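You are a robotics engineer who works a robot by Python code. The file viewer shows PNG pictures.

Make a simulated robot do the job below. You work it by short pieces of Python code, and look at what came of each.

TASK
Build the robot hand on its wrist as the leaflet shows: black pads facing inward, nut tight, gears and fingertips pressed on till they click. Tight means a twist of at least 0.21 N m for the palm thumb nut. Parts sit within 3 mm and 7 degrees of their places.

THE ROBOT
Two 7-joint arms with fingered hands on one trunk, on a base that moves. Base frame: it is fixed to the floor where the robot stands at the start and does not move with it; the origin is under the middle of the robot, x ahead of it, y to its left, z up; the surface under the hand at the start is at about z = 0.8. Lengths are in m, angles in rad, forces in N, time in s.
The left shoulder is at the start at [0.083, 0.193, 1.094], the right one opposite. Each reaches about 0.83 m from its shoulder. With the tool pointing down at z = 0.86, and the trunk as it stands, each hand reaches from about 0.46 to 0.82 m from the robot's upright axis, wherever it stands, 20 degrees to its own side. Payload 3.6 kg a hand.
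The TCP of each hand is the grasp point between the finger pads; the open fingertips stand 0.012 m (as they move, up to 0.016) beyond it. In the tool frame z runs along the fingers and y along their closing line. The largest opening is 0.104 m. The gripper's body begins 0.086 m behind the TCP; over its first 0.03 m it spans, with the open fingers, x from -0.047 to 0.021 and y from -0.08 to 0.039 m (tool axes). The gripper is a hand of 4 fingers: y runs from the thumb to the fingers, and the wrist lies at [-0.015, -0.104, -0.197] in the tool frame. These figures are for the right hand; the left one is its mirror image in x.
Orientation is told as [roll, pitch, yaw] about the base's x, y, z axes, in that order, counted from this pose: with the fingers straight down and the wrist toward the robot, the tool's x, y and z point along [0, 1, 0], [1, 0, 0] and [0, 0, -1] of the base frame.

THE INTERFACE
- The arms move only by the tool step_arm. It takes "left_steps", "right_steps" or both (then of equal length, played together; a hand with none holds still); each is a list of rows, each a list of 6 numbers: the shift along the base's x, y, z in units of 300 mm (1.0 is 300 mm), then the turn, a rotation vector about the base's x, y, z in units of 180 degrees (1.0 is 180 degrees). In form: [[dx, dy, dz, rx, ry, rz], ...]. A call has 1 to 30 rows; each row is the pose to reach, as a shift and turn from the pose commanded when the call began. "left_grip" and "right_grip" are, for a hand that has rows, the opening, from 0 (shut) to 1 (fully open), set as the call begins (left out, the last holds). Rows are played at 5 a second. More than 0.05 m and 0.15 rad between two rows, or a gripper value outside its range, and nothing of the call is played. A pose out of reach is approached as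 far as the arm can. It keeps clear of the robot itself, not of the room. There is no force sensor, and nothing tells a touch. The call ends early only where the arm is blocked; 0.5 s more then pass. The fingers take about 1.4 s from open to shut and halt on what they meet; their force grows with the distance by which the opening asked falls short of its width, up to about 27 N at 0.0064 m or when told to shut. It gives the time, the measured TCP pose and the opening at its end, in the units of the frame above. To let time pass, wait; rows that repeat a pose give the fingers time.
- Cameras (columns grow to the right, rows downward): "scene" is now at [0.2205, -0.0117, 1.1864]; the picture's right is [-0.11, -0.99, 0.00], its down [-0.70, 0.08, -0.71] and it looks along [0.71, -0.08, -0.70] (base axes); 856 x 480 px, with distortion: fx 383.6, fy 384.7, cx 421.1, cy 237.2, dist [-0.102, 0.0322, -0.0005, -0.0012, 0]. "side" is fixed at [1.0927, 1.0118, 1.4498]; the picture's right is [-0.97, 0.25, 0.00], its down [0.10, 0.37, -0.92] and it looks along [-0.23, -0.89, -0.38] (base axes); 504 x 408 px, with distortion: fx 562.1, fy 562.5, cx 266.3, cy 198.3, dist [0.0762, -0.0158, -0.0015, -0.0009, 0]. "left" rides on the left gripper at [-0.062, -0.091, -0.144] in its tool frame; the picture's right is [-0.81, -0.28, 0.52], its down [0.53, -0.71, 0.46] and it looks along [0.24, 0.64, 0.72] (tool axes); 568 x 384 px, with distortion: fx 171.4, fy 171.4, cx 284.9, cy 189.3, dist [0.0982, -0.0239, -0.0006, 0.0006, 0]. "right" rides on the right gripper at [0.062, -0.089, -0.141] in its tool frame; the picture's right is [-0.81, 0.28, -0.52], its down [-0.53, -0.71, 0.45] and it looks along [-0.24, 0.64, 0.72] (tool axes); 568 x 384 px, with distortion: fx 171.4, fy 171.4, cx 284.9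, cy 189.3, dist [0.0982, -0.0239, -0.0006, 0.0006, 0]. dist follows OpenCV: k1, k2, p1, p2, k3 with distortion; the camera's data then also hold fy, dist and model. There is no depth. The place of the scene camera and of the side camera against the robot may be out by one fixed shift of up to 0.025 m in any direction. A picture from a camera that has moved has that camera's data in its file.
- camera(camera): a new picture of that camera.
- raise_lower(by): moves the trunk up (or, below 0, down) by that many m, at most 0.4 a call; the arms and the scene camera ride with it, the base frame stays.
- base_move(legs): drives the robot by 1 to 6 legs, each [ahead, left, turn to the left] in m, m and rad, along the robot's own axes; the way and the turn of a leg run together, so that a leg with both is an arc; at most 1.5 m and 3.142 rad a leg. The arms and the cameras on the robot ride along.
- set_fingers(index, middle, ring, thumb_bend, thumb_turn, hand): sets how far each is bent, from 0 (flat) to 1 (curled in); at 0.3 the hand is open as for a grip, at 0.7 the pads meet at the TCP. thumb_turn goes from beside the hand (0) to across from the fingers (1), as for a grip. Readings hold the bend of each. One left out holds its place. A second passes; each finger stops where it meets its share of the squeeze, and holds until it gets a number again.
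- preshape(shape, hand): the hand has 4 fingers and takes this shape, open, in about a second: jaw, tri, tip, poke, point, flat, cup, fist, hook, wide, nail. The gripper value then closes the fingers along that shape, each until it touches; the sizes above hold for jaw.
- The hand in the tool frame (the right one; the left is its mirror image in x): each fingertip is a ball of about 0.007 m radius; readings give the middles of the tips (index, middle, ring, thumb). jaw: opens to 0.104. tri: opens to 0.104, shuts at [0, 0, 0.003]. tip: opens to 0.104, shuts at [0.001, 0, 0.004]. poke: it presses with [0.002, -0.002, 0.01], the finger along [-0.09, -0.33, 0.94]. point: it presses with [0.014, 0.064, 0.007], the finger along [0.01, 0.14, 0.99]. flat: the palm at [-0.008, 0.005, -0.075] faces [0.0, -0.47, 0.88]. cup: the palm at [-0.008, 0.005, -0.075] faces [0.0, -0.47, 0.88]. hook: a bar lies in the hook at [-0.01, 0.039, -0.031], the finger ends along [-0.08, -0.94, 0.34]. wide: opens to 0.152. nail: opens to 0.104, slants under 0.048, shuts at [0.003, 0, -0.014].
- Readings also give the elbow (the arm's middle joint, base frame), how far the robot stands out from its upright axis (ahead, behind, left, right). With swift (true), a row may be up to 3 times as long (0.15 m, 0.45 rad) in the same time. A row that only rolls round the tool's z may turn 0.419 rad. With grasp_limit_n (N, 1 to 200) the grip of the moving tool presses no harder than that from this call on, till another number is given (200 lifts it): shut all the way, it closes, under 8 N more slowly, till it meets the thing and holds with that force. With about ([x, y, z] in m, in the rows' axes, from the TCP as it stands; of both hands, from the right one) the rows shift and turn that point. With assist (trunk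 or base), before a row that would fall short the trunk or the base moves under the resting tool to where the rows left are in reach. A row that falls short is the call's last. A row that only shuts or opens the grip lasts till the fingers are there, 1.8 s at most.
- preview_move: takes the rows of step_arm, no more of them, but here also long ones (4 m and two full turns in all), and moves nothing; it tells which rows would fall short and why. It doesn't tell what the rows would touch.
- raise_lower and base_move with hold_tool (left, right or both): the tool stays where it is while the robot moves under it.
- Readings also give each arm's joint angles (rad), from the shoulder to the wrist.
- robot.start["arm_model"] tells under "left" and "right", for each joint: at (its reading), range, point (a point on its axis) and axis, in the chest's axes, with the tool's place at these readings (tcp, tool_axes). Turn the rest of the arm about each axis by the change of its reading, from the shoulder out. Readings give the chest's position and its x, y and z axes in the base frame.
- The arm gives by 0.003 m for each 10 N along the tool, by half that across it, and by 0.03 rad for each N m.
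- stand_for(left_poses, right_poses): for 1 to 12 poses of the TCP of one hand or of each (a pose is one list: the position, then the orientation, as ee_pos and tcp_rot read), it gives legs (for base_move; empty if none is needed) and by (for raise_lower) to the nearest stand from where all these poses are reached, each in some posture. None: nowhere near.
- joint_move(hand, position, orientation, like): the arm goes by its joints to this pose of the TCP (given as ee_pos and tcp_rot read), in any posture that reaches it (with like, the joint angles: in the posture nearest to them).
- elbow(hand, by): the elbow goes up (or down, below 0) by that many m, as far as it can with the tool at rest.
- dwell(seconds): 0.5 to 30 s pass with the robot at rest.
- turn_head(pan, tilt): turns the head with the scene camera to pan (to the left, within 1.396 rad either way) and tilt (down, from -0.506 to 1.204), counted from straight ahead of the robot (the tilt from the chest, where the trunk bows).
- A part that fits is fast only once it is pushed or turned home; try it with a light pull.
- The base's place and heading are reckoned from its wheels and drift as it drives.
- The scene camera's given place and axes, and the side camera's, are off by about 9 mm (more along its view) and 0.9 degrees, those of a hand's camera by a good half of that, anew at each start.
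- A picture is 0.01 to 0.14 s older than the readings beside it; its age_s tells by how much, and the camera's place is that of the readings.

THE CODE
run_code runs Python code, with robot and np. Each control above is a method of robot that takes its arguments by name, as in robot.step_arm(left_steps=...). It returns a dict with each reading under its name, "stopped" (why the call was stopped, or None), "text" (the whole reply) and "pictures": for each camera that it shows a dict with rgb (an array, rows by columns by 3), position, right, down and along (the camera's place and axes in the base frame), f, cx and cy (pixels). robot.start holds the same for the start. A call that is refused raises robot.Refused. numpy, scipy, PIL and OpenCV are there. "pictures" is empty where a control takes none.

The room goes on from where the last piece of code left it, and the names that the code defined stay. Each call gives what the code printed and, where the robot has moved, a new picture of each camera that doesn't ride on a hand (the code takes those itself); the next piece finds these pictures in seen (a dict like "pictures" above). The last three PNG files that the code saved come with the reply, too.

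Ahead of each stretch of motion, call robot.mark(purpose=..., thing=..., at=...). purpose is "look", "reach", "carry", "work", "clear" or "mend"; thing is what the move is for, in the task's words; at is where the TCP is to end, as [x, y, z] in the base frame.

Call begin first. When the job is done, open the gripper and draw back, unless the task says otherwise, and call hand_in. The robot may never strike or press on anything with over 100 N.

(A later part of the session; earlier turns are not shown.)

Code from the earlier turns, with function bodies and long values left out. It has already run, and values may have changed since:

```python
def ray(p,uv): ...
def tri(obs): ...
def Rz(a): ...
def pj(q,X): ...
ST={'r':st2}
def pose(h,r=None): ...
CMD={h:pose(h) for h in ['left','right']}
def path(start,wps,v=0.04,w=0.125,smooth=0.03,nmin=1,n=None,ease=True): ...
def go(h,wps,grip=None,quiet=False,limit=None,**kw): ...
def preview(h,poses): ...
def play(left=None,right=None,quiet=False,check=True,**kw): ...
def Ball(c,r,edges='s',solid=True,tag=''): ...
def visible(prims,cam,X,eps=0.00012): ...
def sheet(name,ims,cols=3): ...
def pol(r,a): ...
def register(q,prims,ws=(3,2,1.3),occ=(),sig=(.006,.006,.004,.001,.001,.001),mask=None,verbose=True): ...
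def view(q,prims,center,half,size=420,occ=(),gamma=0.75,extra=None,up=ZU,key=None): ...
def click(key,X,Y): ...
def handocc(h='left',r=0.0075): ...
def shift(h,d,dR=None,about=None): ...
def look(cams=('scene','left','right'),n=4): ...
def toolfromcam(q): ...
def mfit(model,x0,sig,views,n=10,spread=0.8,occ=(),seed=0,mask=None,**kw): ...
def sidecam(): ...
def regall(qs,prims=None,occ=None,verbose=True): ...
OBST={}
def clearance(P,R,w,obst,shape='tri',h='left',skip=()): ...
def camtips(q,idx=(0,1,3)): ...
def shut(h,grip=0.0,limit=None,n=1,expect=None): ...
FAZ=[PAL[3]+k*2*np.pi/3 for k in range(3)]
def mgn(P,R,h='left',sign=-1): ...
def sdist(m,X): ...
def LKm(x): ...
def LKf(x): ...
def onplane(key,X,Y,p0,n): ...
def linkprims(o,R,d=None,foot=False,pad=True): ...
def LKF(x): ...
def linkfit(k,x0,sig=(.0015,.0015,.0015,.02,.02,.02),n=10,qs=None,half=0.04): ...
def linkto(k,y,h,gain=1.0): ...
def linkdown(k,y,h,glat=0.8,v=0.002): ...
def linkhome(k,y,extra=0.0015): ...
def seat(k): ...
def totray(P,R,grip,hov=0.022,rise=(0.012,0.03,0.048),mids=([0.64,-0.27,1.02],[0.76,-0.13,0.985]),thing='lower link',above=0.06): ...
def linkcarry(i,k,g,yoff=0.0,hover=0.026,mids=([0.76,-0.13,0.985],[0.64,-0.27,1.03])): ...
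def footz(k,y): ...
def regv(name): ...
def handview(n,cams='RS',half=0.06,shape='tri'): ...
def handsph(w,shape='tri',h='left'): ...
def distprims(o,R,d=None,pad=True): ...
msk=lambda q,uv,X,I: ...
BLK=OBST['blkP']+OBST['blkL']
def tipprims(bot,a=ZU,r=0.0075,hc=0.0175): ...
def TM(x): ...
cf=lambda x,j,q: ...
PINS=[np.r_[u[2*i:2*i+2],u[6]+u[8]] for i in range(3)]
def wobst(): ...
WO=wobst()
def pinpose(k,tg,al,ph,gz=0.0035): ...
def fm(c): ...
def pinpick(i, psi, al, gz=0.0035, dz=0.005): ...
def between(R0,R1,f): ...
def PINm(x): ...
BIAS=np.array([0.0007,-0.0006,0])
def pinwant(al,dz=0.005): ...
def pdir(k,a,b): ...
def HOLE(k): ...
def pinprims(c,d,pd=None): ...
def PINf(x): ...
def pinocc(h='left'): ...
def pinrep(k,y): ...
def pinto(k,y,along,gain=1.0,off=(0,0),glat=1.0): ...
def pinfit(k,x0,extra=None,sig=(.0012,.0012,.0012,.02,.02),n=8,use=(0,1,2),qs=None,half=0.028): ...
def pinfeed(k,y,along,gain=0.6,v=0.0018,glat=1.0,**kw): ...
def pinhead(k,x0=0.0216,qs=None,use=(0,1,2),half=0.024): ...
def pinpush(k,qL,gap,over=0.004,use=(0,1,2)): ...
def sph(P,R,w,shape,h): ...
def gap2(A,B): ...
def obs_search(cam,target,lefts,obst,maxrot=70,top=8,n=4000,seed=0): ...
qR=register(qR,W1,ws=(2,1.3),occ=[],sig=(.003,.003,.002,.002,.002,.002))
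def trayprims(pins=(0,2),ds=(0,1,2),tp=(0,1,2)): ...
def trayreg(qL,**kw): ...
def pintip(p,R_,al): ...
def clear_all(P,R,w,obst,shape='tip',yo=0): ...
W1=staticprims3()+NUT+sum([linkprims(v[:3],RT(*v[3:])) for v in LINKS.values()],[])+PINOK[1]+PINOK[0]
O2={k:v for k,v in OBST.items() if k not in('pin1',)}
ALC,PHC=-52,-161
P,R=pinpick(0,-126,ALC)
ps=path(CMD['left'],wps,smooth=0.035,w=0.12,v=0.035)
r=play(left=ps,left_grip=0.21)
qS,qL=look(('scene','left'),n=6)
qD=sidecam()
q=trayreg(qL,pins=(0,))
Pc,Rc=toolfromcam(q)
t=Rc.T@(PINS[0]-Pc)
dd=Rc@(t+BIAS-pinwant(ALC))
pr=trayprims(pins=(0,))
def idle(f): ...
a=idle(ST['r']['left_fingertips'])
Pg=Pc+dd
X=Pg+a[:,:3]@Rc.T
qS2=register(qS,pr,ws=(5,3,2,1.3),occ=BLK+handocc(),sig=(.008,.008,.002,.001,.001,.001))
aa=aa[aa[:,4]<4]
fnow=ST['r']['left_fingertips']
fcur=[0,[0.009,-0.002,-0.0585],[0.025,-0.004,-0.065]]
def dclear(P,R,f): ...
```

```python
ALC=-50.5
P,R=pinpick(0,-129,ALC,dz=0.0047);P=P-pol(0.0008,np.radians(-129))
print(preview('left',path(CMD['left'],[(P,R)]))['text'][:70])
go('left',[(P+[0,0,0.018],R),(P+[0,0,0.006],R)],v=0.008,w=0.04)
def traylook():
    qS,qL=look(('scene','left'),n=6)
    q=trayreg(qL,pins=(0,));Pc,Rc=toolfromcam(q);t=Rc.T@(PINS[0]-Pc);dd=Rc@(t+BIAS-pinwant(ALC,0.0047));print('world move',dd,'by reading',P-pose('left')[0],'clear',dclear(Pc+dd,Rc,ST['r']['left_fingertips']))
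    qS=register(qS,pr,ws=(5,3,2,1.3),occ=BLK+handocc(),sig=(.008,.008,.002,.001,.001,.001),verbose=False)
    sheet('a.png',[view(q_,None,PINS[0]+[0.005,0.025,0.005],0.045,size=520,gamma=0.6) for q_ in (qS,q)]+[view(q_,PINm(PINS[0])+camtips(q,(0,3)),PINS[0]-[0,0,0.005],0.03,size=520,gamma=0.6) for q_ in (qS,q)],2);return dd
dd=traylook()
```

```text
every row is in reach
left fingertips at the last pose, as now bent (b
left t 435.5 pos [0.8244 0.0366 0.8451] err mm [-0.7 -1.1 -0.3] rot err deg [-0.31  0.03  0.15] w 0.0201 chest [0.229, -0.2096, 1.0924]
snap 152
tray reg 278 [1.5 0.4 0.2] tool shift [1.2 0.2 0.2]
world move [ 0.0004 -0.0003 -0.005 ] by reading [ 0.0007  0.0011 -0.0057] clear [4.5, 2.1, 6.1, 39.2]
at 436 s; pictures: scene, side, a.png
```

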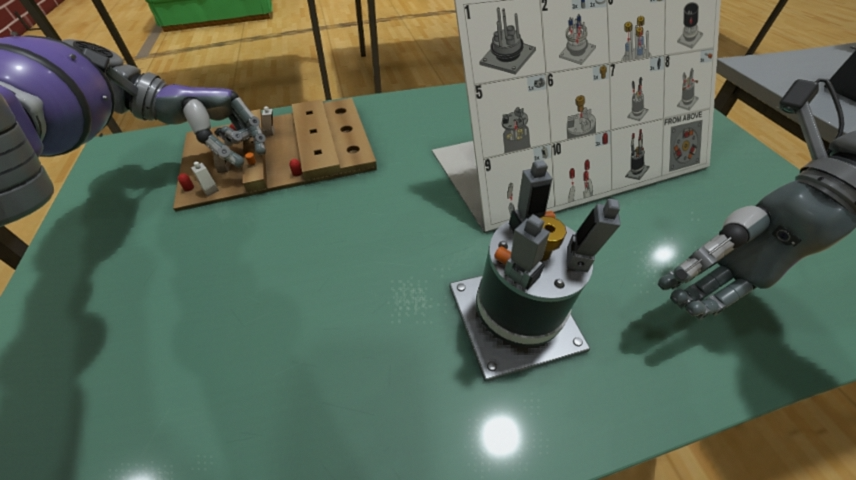

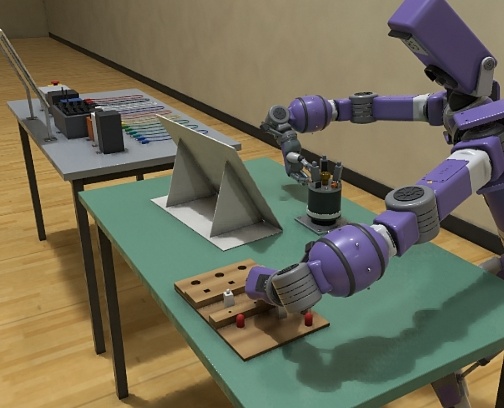

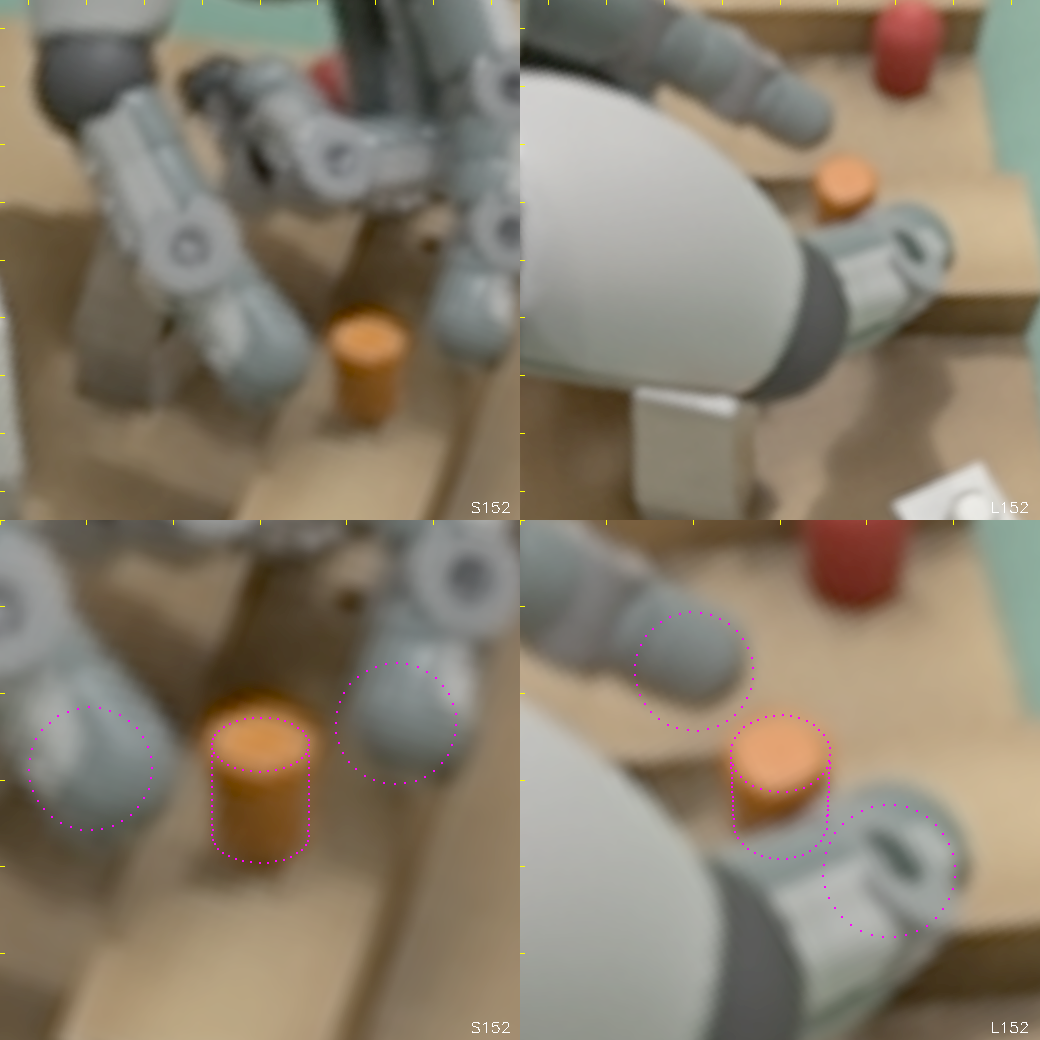

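```python
go('left',[shift('left',[0.0005,0.0003,-0.005])],v=0.003,ease=False)
r=shut('left',0.0,8,expect=0.012)
qs0=look(('scene','left'))
assert 0.004<r['left_grip_width']<0.013
robot.mark(purpose='carry',thing='pin',at=list(map(float,pinpose(2,-0.028,ALC,PHC)[0])))
r=go('left',[shift('left',[0,0,0.036])],v=0.0072,ease=False);print(r['left_fingertips'])
qs1=look(('scene','left'),n=8)
sheet('a.png',[view(q,None,PINS[0]+[0,0,-0.01],0.04,size=420,gamma=0.6) for q in qs0]+[view(q,None,PINS[0]+[0,0,0.012],0.05,size=420,gamma=0.6) for q in qs1],2)
```

```text
left t 436.4 pos [0.824  0.0373 0.8391] err mm [-1.6 -0.7 -1.3] rot err deg [-0.17 -0.16  0.04] w 0.0201 chest [0.2288, -0.2095, 1.0924]
left t 437.7 pos [0.824  0.0374 0.8392] err mm [-1.6 -0.6 -1.2] rot err deg [-0.17 -0.16  0.04] w 0.0075 chest [0.2288, -0.2095, 1.0924]
[[-0.0011, 0.0097, 0.0041], [0.0084, -0.0024, -0.0512], [0.0251, -0.0071, -0.059], [0.0004, -0.0109, 0.003]]
snap 153
left t 439.4 pos [0.8259 0.0373 0.8759] err mm [ 0.3 -0.7 -0.5] rot err deg [-0.17 -0.16  0.04] w 0.0084 chest [0.2291, -0.2093, 1.0921]
[[-0.0011, 0.0097, 0.0041], [0.008, -0.0013, -0.0589], [0.0251, -0.0051, -0.0649], [0.0004, -0.0109, 0.003]]
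snap 154
at 439 s; pictures: scene, side, a.png
```

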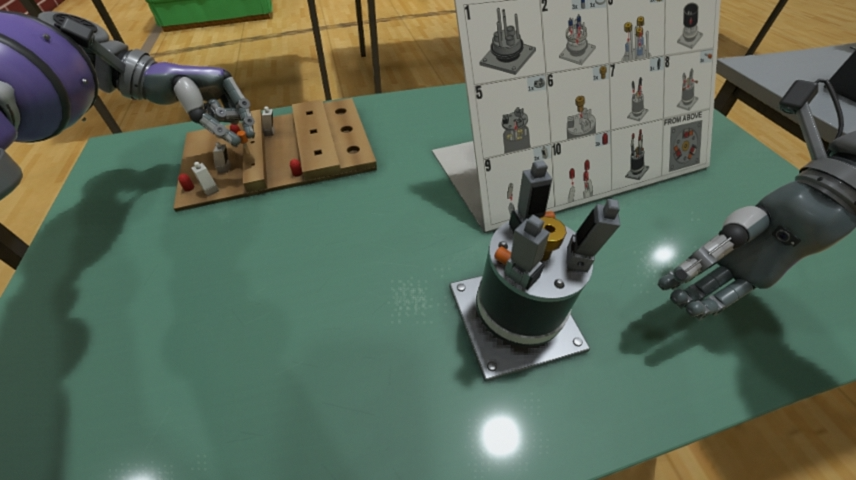

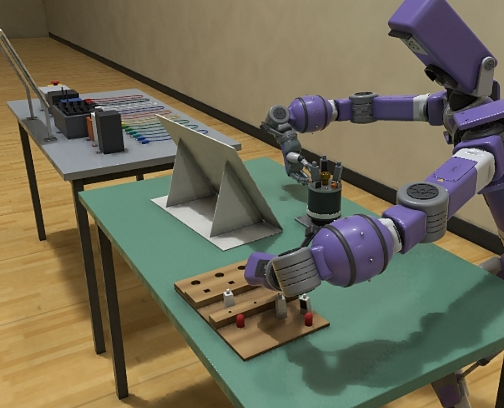

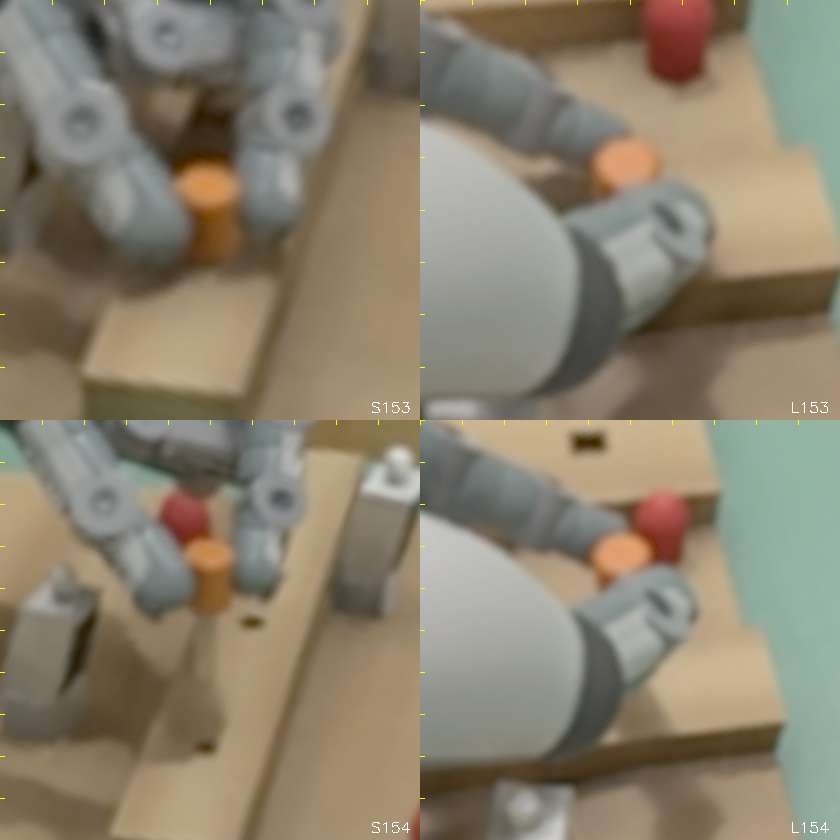

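```python
dC=pol(1,FAZ[2]+np.pi/2);P1,R1=pinpose(2,-0.054,ALC,PHC);P1=P1+[0,0,0.008];p0,R0=CMD['left']
wps=[(p0+[-0.005,-0.005,0.045],R0),(np.array([0.70,-0.11,0.98]),between(R0,R1,0.3)),(np.array([0.585,-0.255,1.025]),between(R0,R1,0.62)),(np.array([0.535,-0.345,1.005]),R1),(P1+[-0.003,-0.003,0.035],R1)]
ps=path(CMD['left'],wps,smooth=0.035,w=0.11,v=0.035);ps+=path(ps[-1],[(P1,R1)],v=0.013,ease=False)
print(len(ps),preview('left',ps)['text'][:150])
OBST.pop('pin1',None);ALLO={**WO,**OBST};a=handsph(0.008,'tip')
for i,(p,R_) in enumerate(ps):
    tip=pintip(p,R_,ALC);pts=np.array([p+(tip-p)*s for s in (0.4,0.7,1.0)]);occ=[Ball(p+R_@s[:3],s[3],edges='') for s in a]
    print(i,p.round(3),fm(clearance(p,R_,0.008,ALLO,'tip')),round(min(sdist(m,tip[None])[0] for ms in ALLO.values() for m in ms),3),'head',visible(occ,qS['position'],pts).astype(int),pj(qS,tip).round(),(R_.T@(qS['position']-tip)).round(2),'right',visible(occ+W1,qR['position'],pts).astype(int),pj(qR,tip).round())
```

```text
25 every row is in reach
left fingertips at the last pose, as now bent (base frame): [[0.531, -0.357, 0.929], [0.497, -0.356, 0.985], [0.506, -0.36, 1.0]
0 [0.824 0.036 0.893] 45.1d223 0.036 head [1 1 1] [244. 141.] [-0.55 -0.17  0.17] right [1 1 1] [-13. 177.]
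1 [0.816 0.028 0.918] 69.7d222 0.057 head [1 1 1] [242. 129.] [-0.53 -0.17  0.17] right [1 1 1] [-26. 188.]
2 [0.795 0.003 0.934] 93.6d222 0.077 head [1 1 1] [251. 127.] [-0.52 -0.13  0.11] right [1 1 1] [-24. 198.]
3 [ 0.774 -0.022  0.944] 110.2ti10 0.092 head [1 1 1] [262. 129.] [-0.51 -0.1   0.06] right [1 1 1] [-18. 207.]
4 [ 0.753 -0.048  0.954] 129.4blL0 0.11 head [1 1 1] [274. 130.] [-0.48 -0.07  0.01] right [1 1 1] [-12. 217.]
5 [ 0.731 -0.073  0.965] 143.7tae3 0.126 head [1 1 1] [288. 132.] [-0.46 -0.05 -0.03] right [1 1 1] [ -5. 227.]
6 [ 0.71  -0.098  0.975] 153.5tae3 0.137 head [1 1 1] [303. 134.] [-0.43 -0.03 -0.07] right [0 1 1] [  2. 238.]
7 [ 0.69  -0.122  0.984] 157.1lef4 0.147 head [1 1 1] [320. 136.] [-0.39 -0.02 -0.11] right [0 1 1] [ 11. 250.]
8 [ 0.67  -0.147  0.992] 139.8li00 0.156 head [1 1 1] [340. 139.] [-0.35 -0.02 -0.14] right [0 1 1] [ 21. 261.]
9 [ 0.651 -0.172  0.999] 113.1li00 0.144 head [1 1 1] [361. 142.] [-0.32 -0.02 -0.16] right [1 1 1] [ 31. 274.]
10 [ 0.632 -0.196  1.007] 91.0li00 0.116 head [1 1 1] [386. 146.] [-0.28 -0.02 -0.18] right [1 1 1] [ 43. 287.]
11 [ 0.613 -0.22   1.014] 73.8li10 0.091 head [1 1 1] [414. 150.] [-0.24 -0.03 -0.2 ] right [1 1 1] [ 56. 303.]
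12 [ 0.598 -0.239  1.019] 55.3li10 0.076 head [1 1 1] [438. 153.] [-0.21 -0.04 -0.21] right [1 1 1] [ 66. 315.]
13 [ 0.587 -0.255  1.021] 38.9li10 0.065 head [1 1 1] [461. 158.] [-0.19 -0.04 -0.22] right [1 1 1] [ 77. 324.]
14 [ 0.576 -0.272  1.021] 24.3li10 0.049 head [1 1 1] [486. 165.] [-0.16 -0.05 -0.23] right [1 1 1] [ 91. 330.]
15 [ 0.567 -0.288  1.018] 16.3li10 0.033 head [1 1 1] [511. 173.] [-0.14 -0.07 -0.23] right [1 1 1] [106. 333.]
16 [ 0.56  -0.3    1.015] 14.3li10 0.025 head [1 1 1] [532. 180.] [-0.12 -0.08 -0.24] right [1 1 1] [119. 335.]
17 [ 0.553 -0.313  1.012] 17.1li13 0.024 head [1 1 0] [553. 188.] [-0.1  -0.09 -0.24] right [1 1 1] [132. 338.]
18 [ 0.543 -0.331  1.007] 20.1li13 0.03 head [0 0 0] [582. 201.] [-0.08 -0.11 -0.24] right [1 1 1] [154. 338.]
19 [ 0.536 -0.343  0.999] 28.4li13 0.021 head [0 0 0] [601. 215.] [-0.07 -0.13 -0.25] right [1 1 1] [172. 334.]
20 [ 0.532 -0.348  0.988] 30.0li13 0.017 head [0 0 0] [607. 229.] [-0.05 -0.14 -0.25] right [1 1 1] [185. 323.]
21 [ 0.529 -0.352  0.972] 32.1li13 0.016 head [0 0 0] [603. 247.] [-0.04 -0.15 -0.26] right [1 1 1] [200. 305.]
22 [ 0.53  -0.351  0.96 ] 30.1li13 0.016 head [0 0 0] [596. 256.] [-0.04 -0.15 -0.27] right [1 1 1] [205. 292.]
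23 [ 0.531 -0.35   0.948] 26.9pam0 0.015 head [0 0 0] [589. 264.] [-0.03 -0.16 -0.28] right [1 1 1] [209. 281.]
24 [ 0.532 -0.349  0.937] 16.6pam3 0.013 head [0 0 0] [583. 271.] [-0.02 -0.16 -0.29] right [1 1 1] [213. 271.]
at 439 s; pictures: scene, side
```

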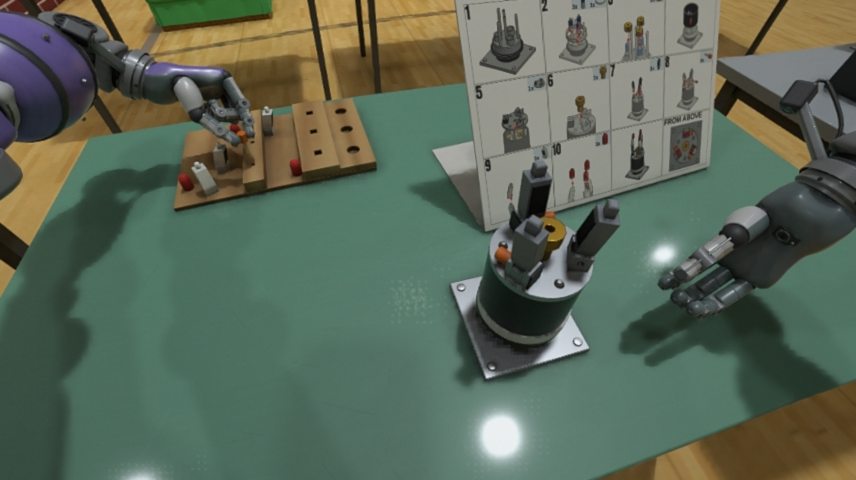

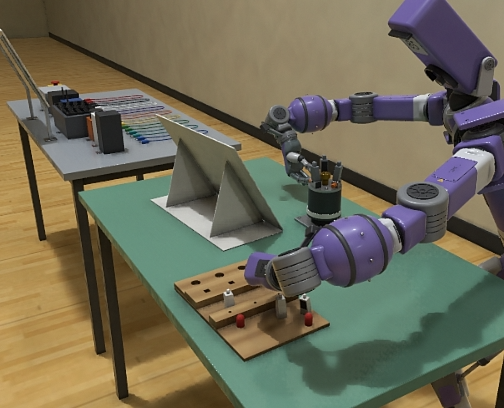

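```python
wps=[(p0+[-0.005,-0.005,0.045],R0),(np.array([0.70,-0.11,0.985]),between(R0,R1,0.3)),(np.array([0.585,-0.255,1.035]),between(R0,R1,0.62)),(np.array([0.533,-0.345,1.018]),R1),(P1+[-0.004,-0.003,0.035],R1)]
ps=path(CMD['left'],wps,smooth=0.035,w=0.11,v=0.035);ps+=path(ps[-1],[(P1,R1)],v=0.013,ease=False)
istop=int(np.argmin([np.linalg.norm(p[:2]-[0.569,-0.285]) for p,R_ in ps]));print(istop,ps[istop][0])
r=play(left=ps[:istop+1]);print(r['left_elbow'],r['left_joint angles'])
qs=regall(look(n=8));p,R_=pose('left');c=p+(pintip(p,R_,ALC)-p)*0.55
sheet('a.png',[view(q,None,c,0.03,size=520,gamma=0.6) for q in qs]);psC=ps[istop+1:]
```

```text
15 [ 0.5702 -0.2807  1.0301]
left t 443.1 pos [ 0.5671 -0.2819  1.0301] err mm [-3.1 -1.2  0. ] rot err deg [ 0.04 -0.07 -0.09] w 0.0085 chest [0.2287, -0.208, 1.091]
[0.6117, 0.0641, 1.1264] [2.316, 0.824, -1.134, 2.328, 1.566, -1.442, 0.274]
snap 155
S155 reg shift [ 0.4  -0.54] ; L155 reg shift [-0.04 -0.63] [1.2 2.2 0.7]; R155 reg shift [-0.03 -0.05] ;
at 443 s; pictures: scene, side, a.png
```

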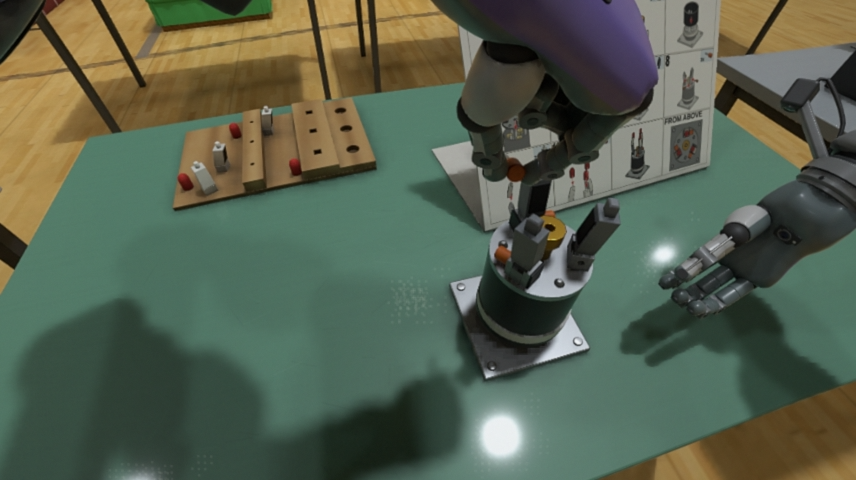

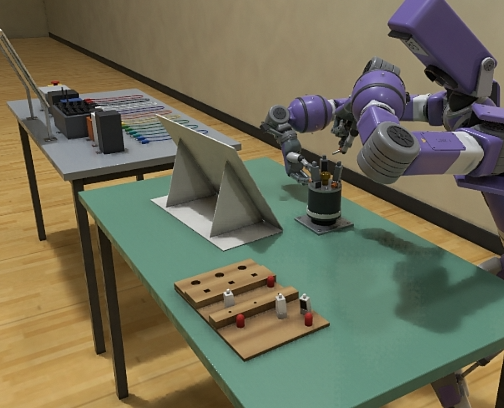

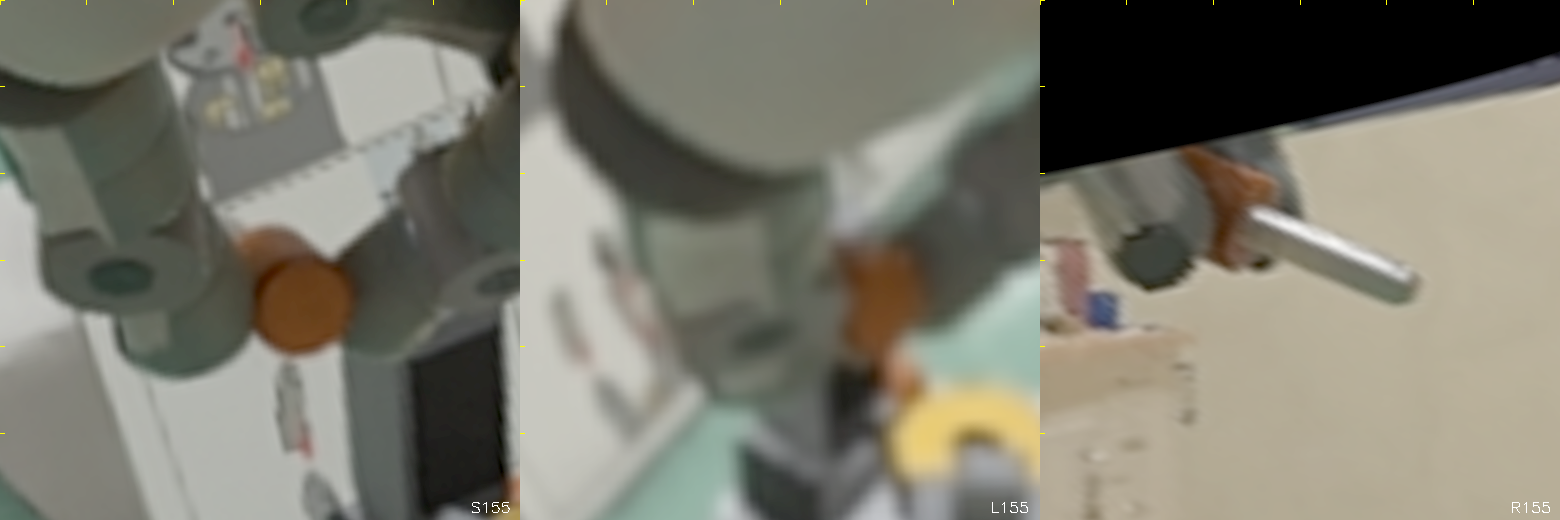

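```python
Xe,e=tri([click('S155',304,305),click('L155',362,305)]);print(e)
q_,uv=click('R155',378,288);v=ray(q_,uv)
# point on that ray 34.3 mm from the head's end
ts=np.linspace(0.2,0.4,2001);X=q_['position']+ts[:,None]*v;er=np.linalg.norm(X-Xe,axis=1)-0.0343;i=np.where(er[:-1]*er[1:]<0)[0];print(X[i],[R_.T@(X[j]-Xe)/0.0343 for j in i])
d0=R_@np.array([-np.sin(np.radians(ALC)),0,np.cos(np.radians(ALC))]);e1=R_[:,1];e2=np.cross(d0,e1)
def PG(x):
    d=d0+x[3]*e1+x[4]*e2;d/=np.linalg.norm(d);return pinprims(x[:3],d)
Xs,e=tri([click('S155',275,270),click('R155',208,218)]);print('shoulder',e,R_.T@(Xs-p))
y,sd=mfit(PG,np.r_[Xs,0,0],[.001]*3+[.05,.05],qs,n=16,occ=pinocc(),ws=(2,1.5,1.0));d=d0+y[3]*e1+y[4]*e2;d/=np.linalg.norm(d)
print(np.degrees(y[3:]),np.degrees(sd[3:]),'shoulder in tool',R_.T@(y[:3]-p),'dir in tool',R_.T@d)
PINH=(qs[1]['R']@(y[:3]-qs[1]['position']),qs[1]['R']@d,R_.T@(y[:3]-p),R_.T@d)
sheet('a.png',[view(q,PG(y),c,0.03,size=520,gamma=0.6,occ=pinocc()) for q in qs])
```

```text
[array([-0.1,  0.2]), array([-0.1, -0. ])]
[[ 0.5961 -0.2772  1.019 ]
 [ 0.5912 -0.2636  1.019 ]] [array([ 0.7864, -0.0949,  0.611 ]), array([ 0.6396, -0.4909,  0.5913])]
shoulder [array([-0.2, -0.9]), array([ 0.8, -0.5])] [ 0.0074 -0.0007  0.006 ]
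scores [135, 135, 135, 134, 121, 121, 120, 119, 114, 104, 94, 86, 82, 79, 75, 71]
[-0.9835 -0.5526] [0.3318 0.226 ] shoulder in tool [ 0.0072 -0.0014  0.0067] dir in tool [ 0.7776 -0.0172  0.6285]
at 443 s; pictures: a.png
```

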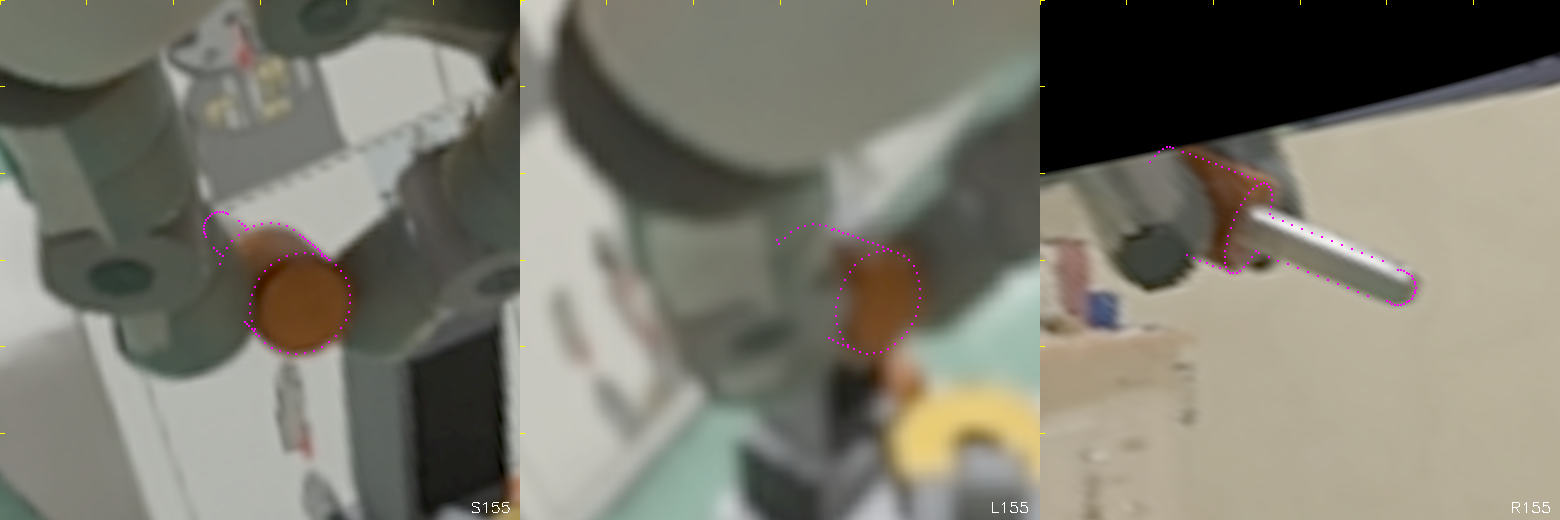

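```python
r=play(left=psC);print(r['left_elbow'],r['left_joint angles'],r['left_fingertips'])
def pinprior(k,q):
    c=q['position']+q['R'].T@PINH[0];v=Rz(FAZ[k]).T@(q['R'].T@PINH[1]);return np.r_[c,np.arctan2(-v[0],v[1]),np.arcsin(v[2])]
qs=regall(look(n=8));x0=pinprior(2,qs[1]);pinrep(2,x0)
y,qs=pinfit(2,x0,qs=qs,sig=(.001,.001,.001,.008,.008),n=12,use=(1,2))
```

```text
left t 445.6 pos [ 0.5329 -0.3493  0.9366] err mm [ 0.8 -0.8  0. ] rot err deg [ 0.   -0.09 -0.13] w 0.0085 chest [0.2289, -0.2092, 1.0909]
[0.6328, -0.0671, 1.1274] [2.318, 0.407, -1.52, 2.421, 1.07, -1.538, 0.302] [[-0.0011, 0.0097, 0.0041], [0.008, -0.0013, -0.0589], [0.0251, -0.0051, -0.0649], [0.0003, -0.0121, 0.0014]]
snap 156
S156 reg shift [-0.04 -0.16] ; L156 reg shift [ 0.79 -1.83] [1.8 2.2 2.2]; R156 reg shift [-0.04 -0.04] ; 
point (rad,along,up) mm [  0.2 -14.    9.9] aim (inward,up) deg [0.6 1.1]
scores [112, 112, 111, 111, 111, 111, 110, 110, 109, 109, 96, 78]
point (rad,along,up) mm [  0.3 -14.    9.1] aim (inward,up) deg [0.8 0.7]
at 446 s; pictures: scene, side, a.png
```

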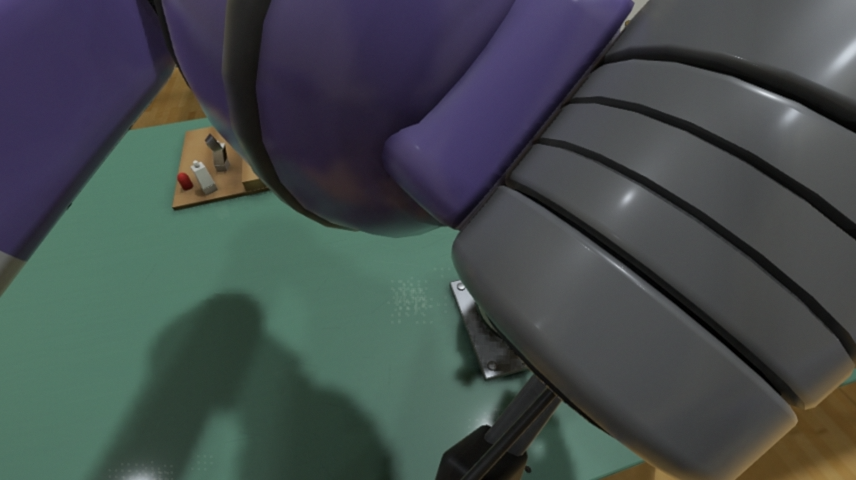

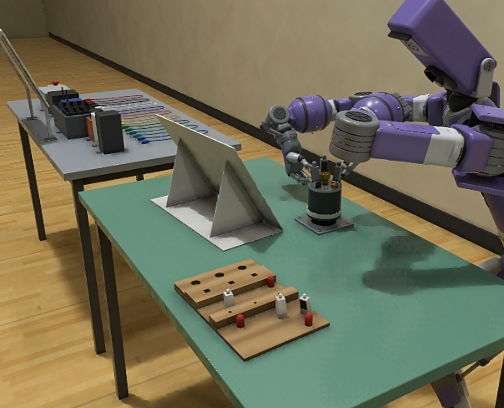

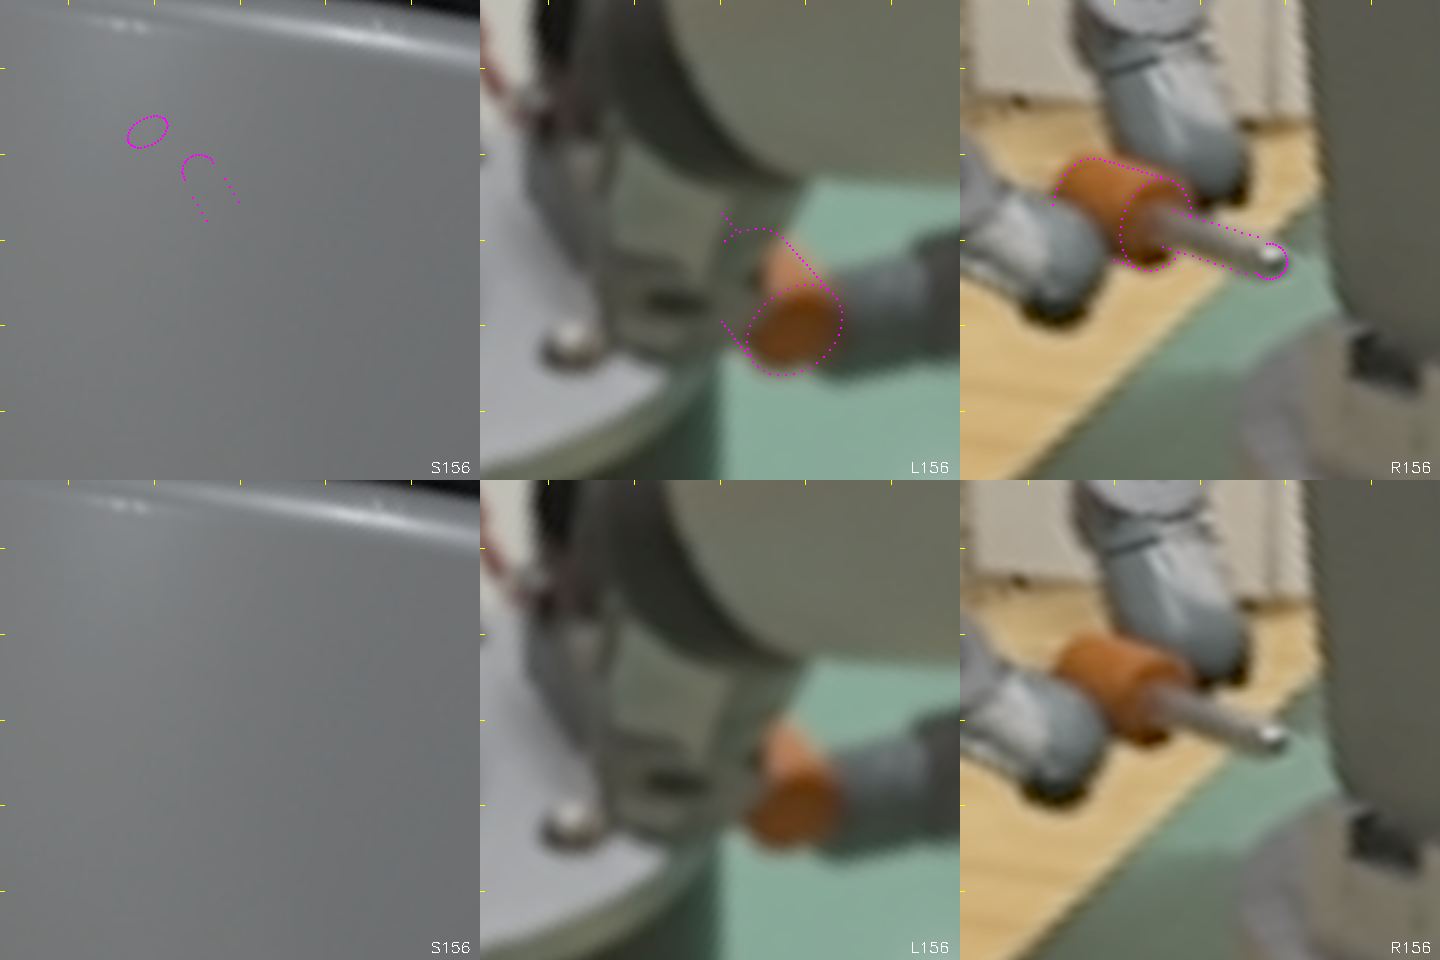

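```python
import inspect
tg,x=pinto(2,y,-0.003,gain=0.5)
print(tg[0],CMD['left'][0]);print(clear_all(tg[0],tg[1],0.008,WO))
print(mgn(*tg))
for s in (0.006,0.0125,0.018,0.0246): print(s,clear_all(tg[0]+dC*s,tg[1],0.008,WO),mgn(tg[0]+dC*s,tg[1]))
```

```text
[ 0.543  -0.3506  0.9277] [ 0.5321 -0.3485  0.9366]
{'palm:3': 4.9}
0.11
0.006 {'palm:0': 4.0, 'palm:3': 4.9, 'shell:0': 5.5, 'rods:3': 4.1} 0.13
0.0125 {'palm:0': 0.5, 'palm:3': 4.9, 'shell:0': 1.9, 'rods:3': 1.7} 0.14
0.018 {'palm:0': -1.6, 'palm:3': 4.9, 'forks:0': 5.8, 'forks:3': 6.3, 'shell:0': -0.5, 'rods:3': 3.3} 0.16
0.0246 {'palm:0': -3.4, 'palm:3': 4.9, 'forks:0': -0.0, 'forks:3': 0.6, 'shell:0': -1.0, 'link2:3': 4.2} 0.17
at 446 s; pictures: none, as the robot has not moved
```

```python
robot.mark(purpose='carry',thing='third pin to its hole in the fork',at=[float(v) for v in tg[0]])
go('left',[(tg[0]-dC*0.006+np.array([0,0,.001]),tg[1]),tg],v=0.006)
y,qs=pinfit(2,x,sig=(.001,.001,.001,.008,.008),use=(1,2))
```

```text
left t 446.7 pos [ 0.5405 -0.3515  0.9274] err mm [-2.5 -0.9 -0.3] rot err deg [-0.14  0.07  0.04] w 0.0085 chest [0.229, -0.2092, 1.091]
snap 157
S157 reg shift [0.39 1.11] ; L157 reg shift [ 2.07 -1.82] [1.2 1.3 2.7]; R157 reg shift [-0.03 -0.06] ; 
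scores [93, 92, 92, 92, 92, 92, 90, 64]
point (rad,along,up) mm [-0.6 -4.7  0.7] aim (inward,up) deg [0.6 0.6]
at 447 s; pictures: scene, side, a.png
```

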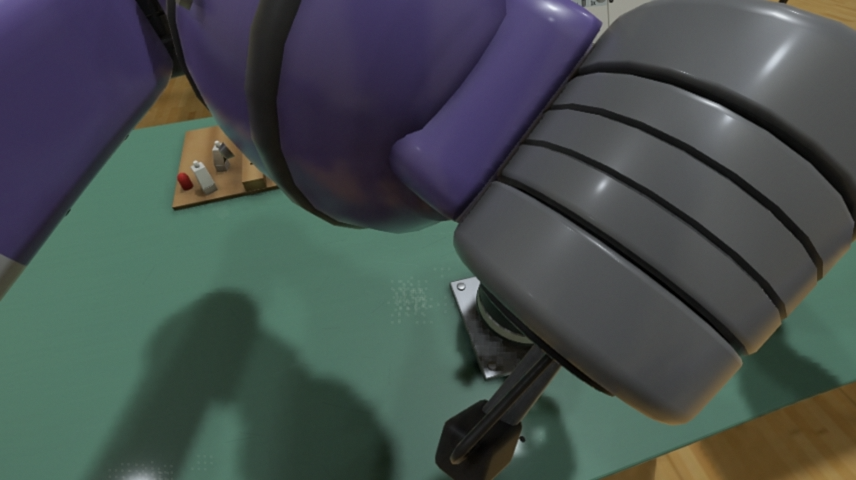

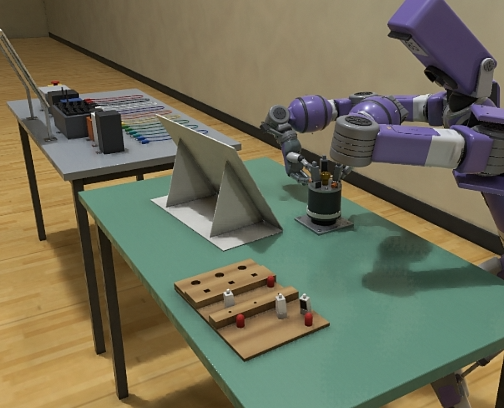

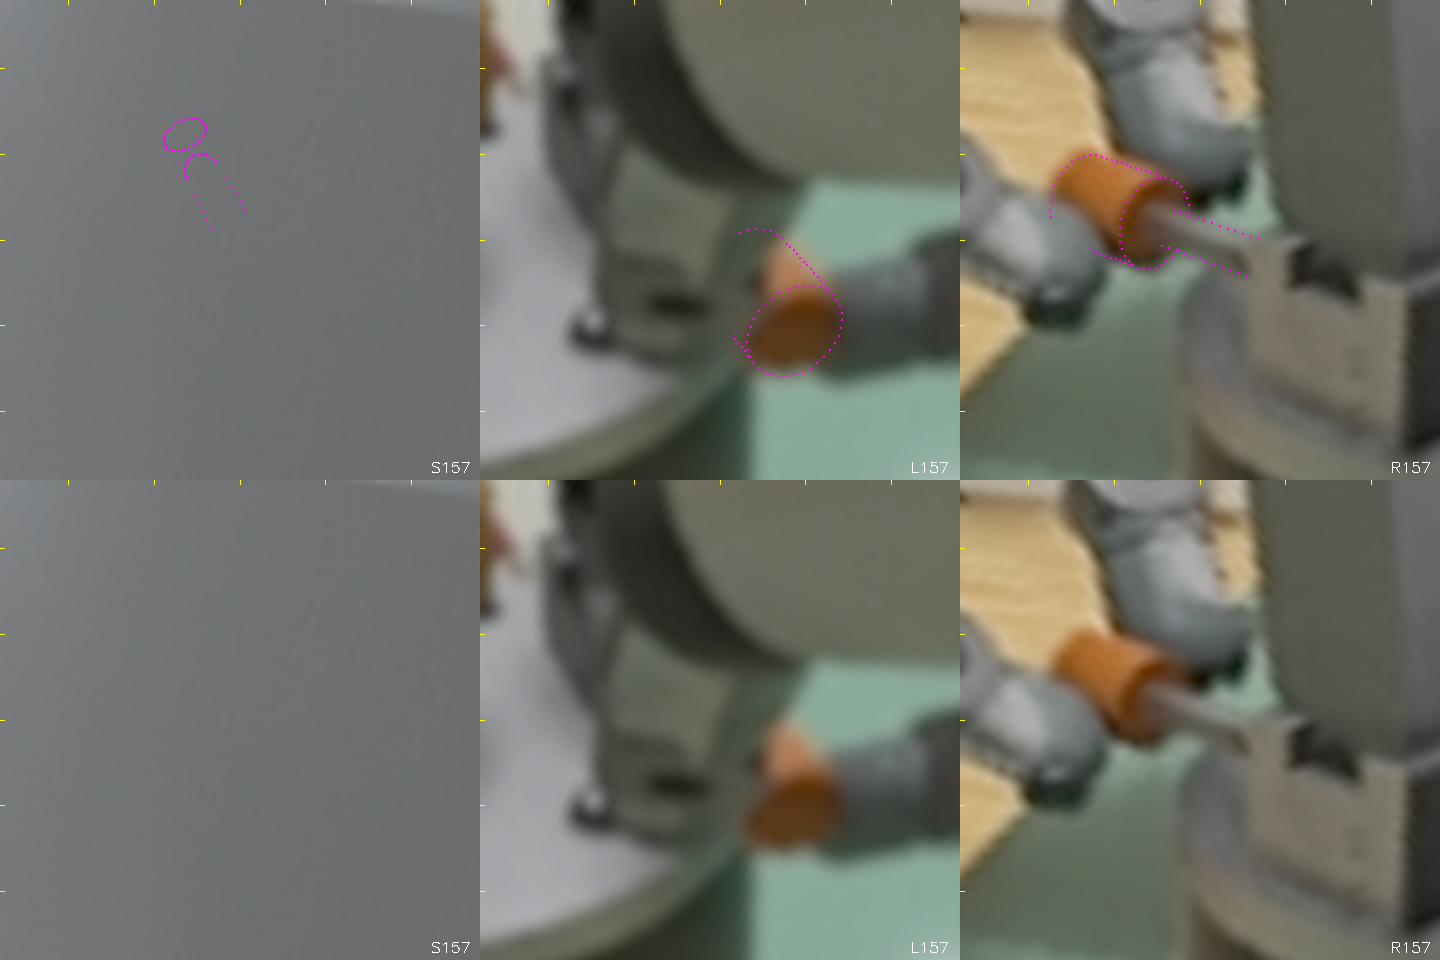

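```python
tg,_=pinto(2,y,0.0216,gain=0)
robot.mark(purpose='work',thing='push the third pin through fork and lower link',at=[float(v) for v in tg[0]])
y,qs=pinfeed(2,y,0.003,gain=0,sig=(.001,.001,.001,.008,.008),use=(1,2))
```

```text
point (rad,along,up) mm [-0.6 -4.7  0.7] aim (inward,up) deg [0.6 0.6]
left t 448.2 pos [ 0.5505 -0.3538  0.9262] err mm [ 0.2 -0.8 -0.8] rot err deg [-0.14  0.07  0.04] w 0.008 chest [0.2289, -0.2093, 1.091]
snap 158
S158 reg shift [0.31 0.33] ; L158 reg shift [ 1.07 -1.45] [0.5 1.8 1.9]; R158 reg shift [-0.04 -0.05] ; 
scores [81, 81, 81, 80, 80, 80, 80, 79]
point (rad,along,up) mm [-0.   3.9 -0.3] aim (inward,up) deg [0.8 0.8]
at 448 s; pictures: scene, side, a.png
```

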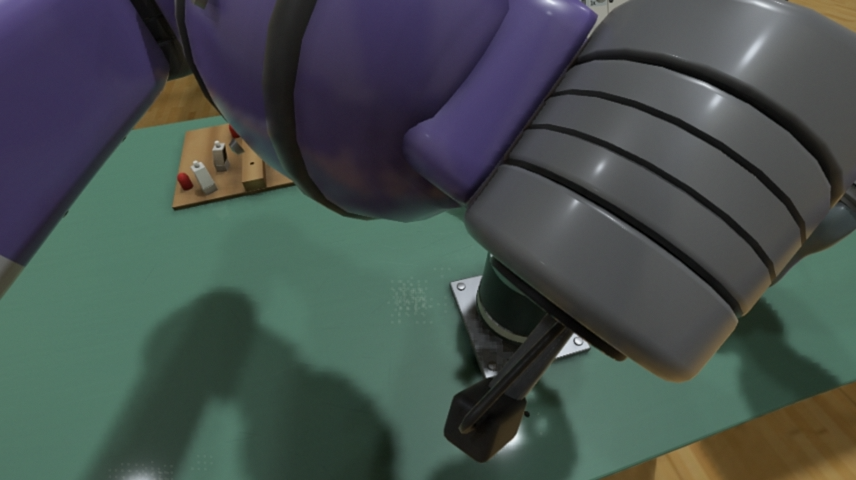

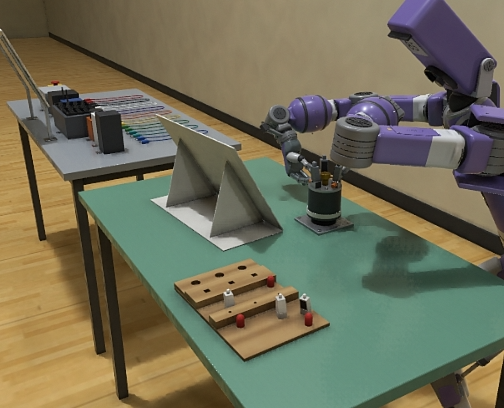

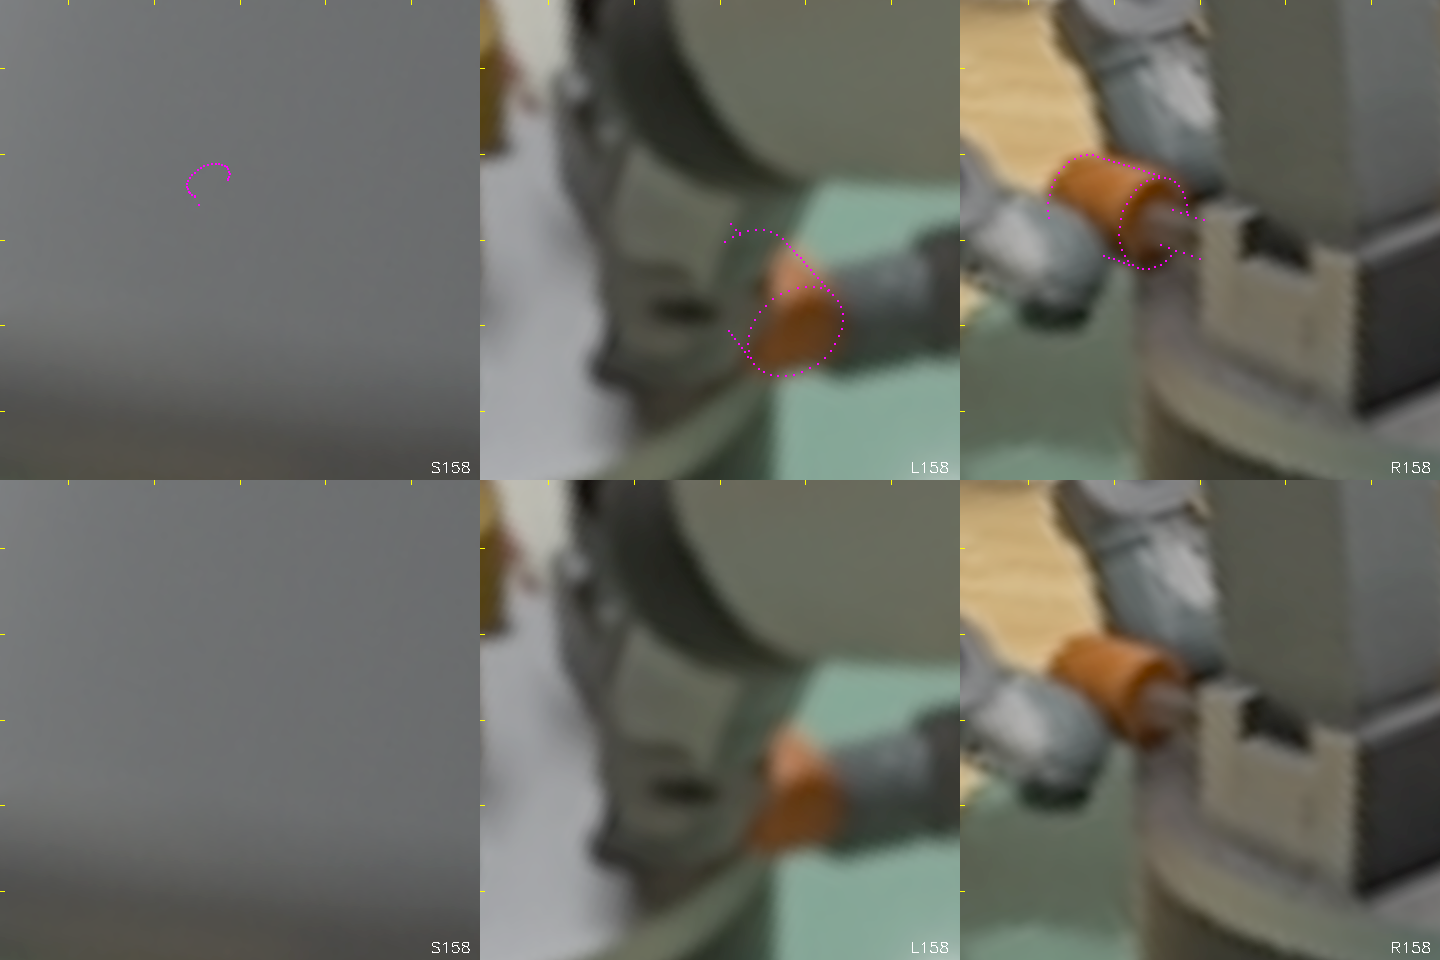

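```python
y,qs=pinfeed(2,y,0.0105,gain=0,glat=0.5,sig=(.001,.001,.001,.008,.008),use=(1,2))
p,R=CMD['left']
for s in (0,0.004,0.008,0.011): print(s,clear_all(p+dC*s,R,0.008,WO))
```

```text
point (rad,along,up) mm [-0.   3.9 -0.3] aim (inward,up) deg [0.8 0.8]
left t 449.7 pos [ 0.5553 -0.354   0.9261] err mm [-1.5  0.5 -1.1] rot err deg [-0.14  0.29  0.17] w 0.009 chest [0.2287, -0.2092, 1.091]
snap 159
S159 reg shift [0.43 0.08] ; L159 reg shift [ 2.5  -0.68] [0.7 0.5 3. ]; R159 reg shift [ 0.04 -0.15] ; 
scores [33, 33, 32, 31, 31, 26, 25, 24]
point (rad,along,up) mm [ 1.6 10.2  0.1] aim (inward,up) deg [1.1 1.4]
0 {'palm:0': -0.3, 'palm:3': 4.4, 'shell:0': 1.2, 'rods:3': 1.5}
0.004 {'palm:0': -1.8, 'palm:3': 4.4, 'forks:0': 5.7, 'forks:3': 5.7, 'shell:0': -0.7, 'rods:3': 3.2}
0.008 {'palm:0': -2.7, 'palm:3': 4.4, 'forks:0': 2.1, 'forks:3': 2.4, 'shell:0': -1.5, 'rods:3': 5.7, 'link2:3': 6.3}
0.011 {'palm:0': -3.2, 'palm:3': 4.4, 'forks:0': 0.1, 'forks:3': -0.3, 'shell:0': -1.5, 'link2:3': 3.7}
at 450 s; pictures: scene, side, a.png
```

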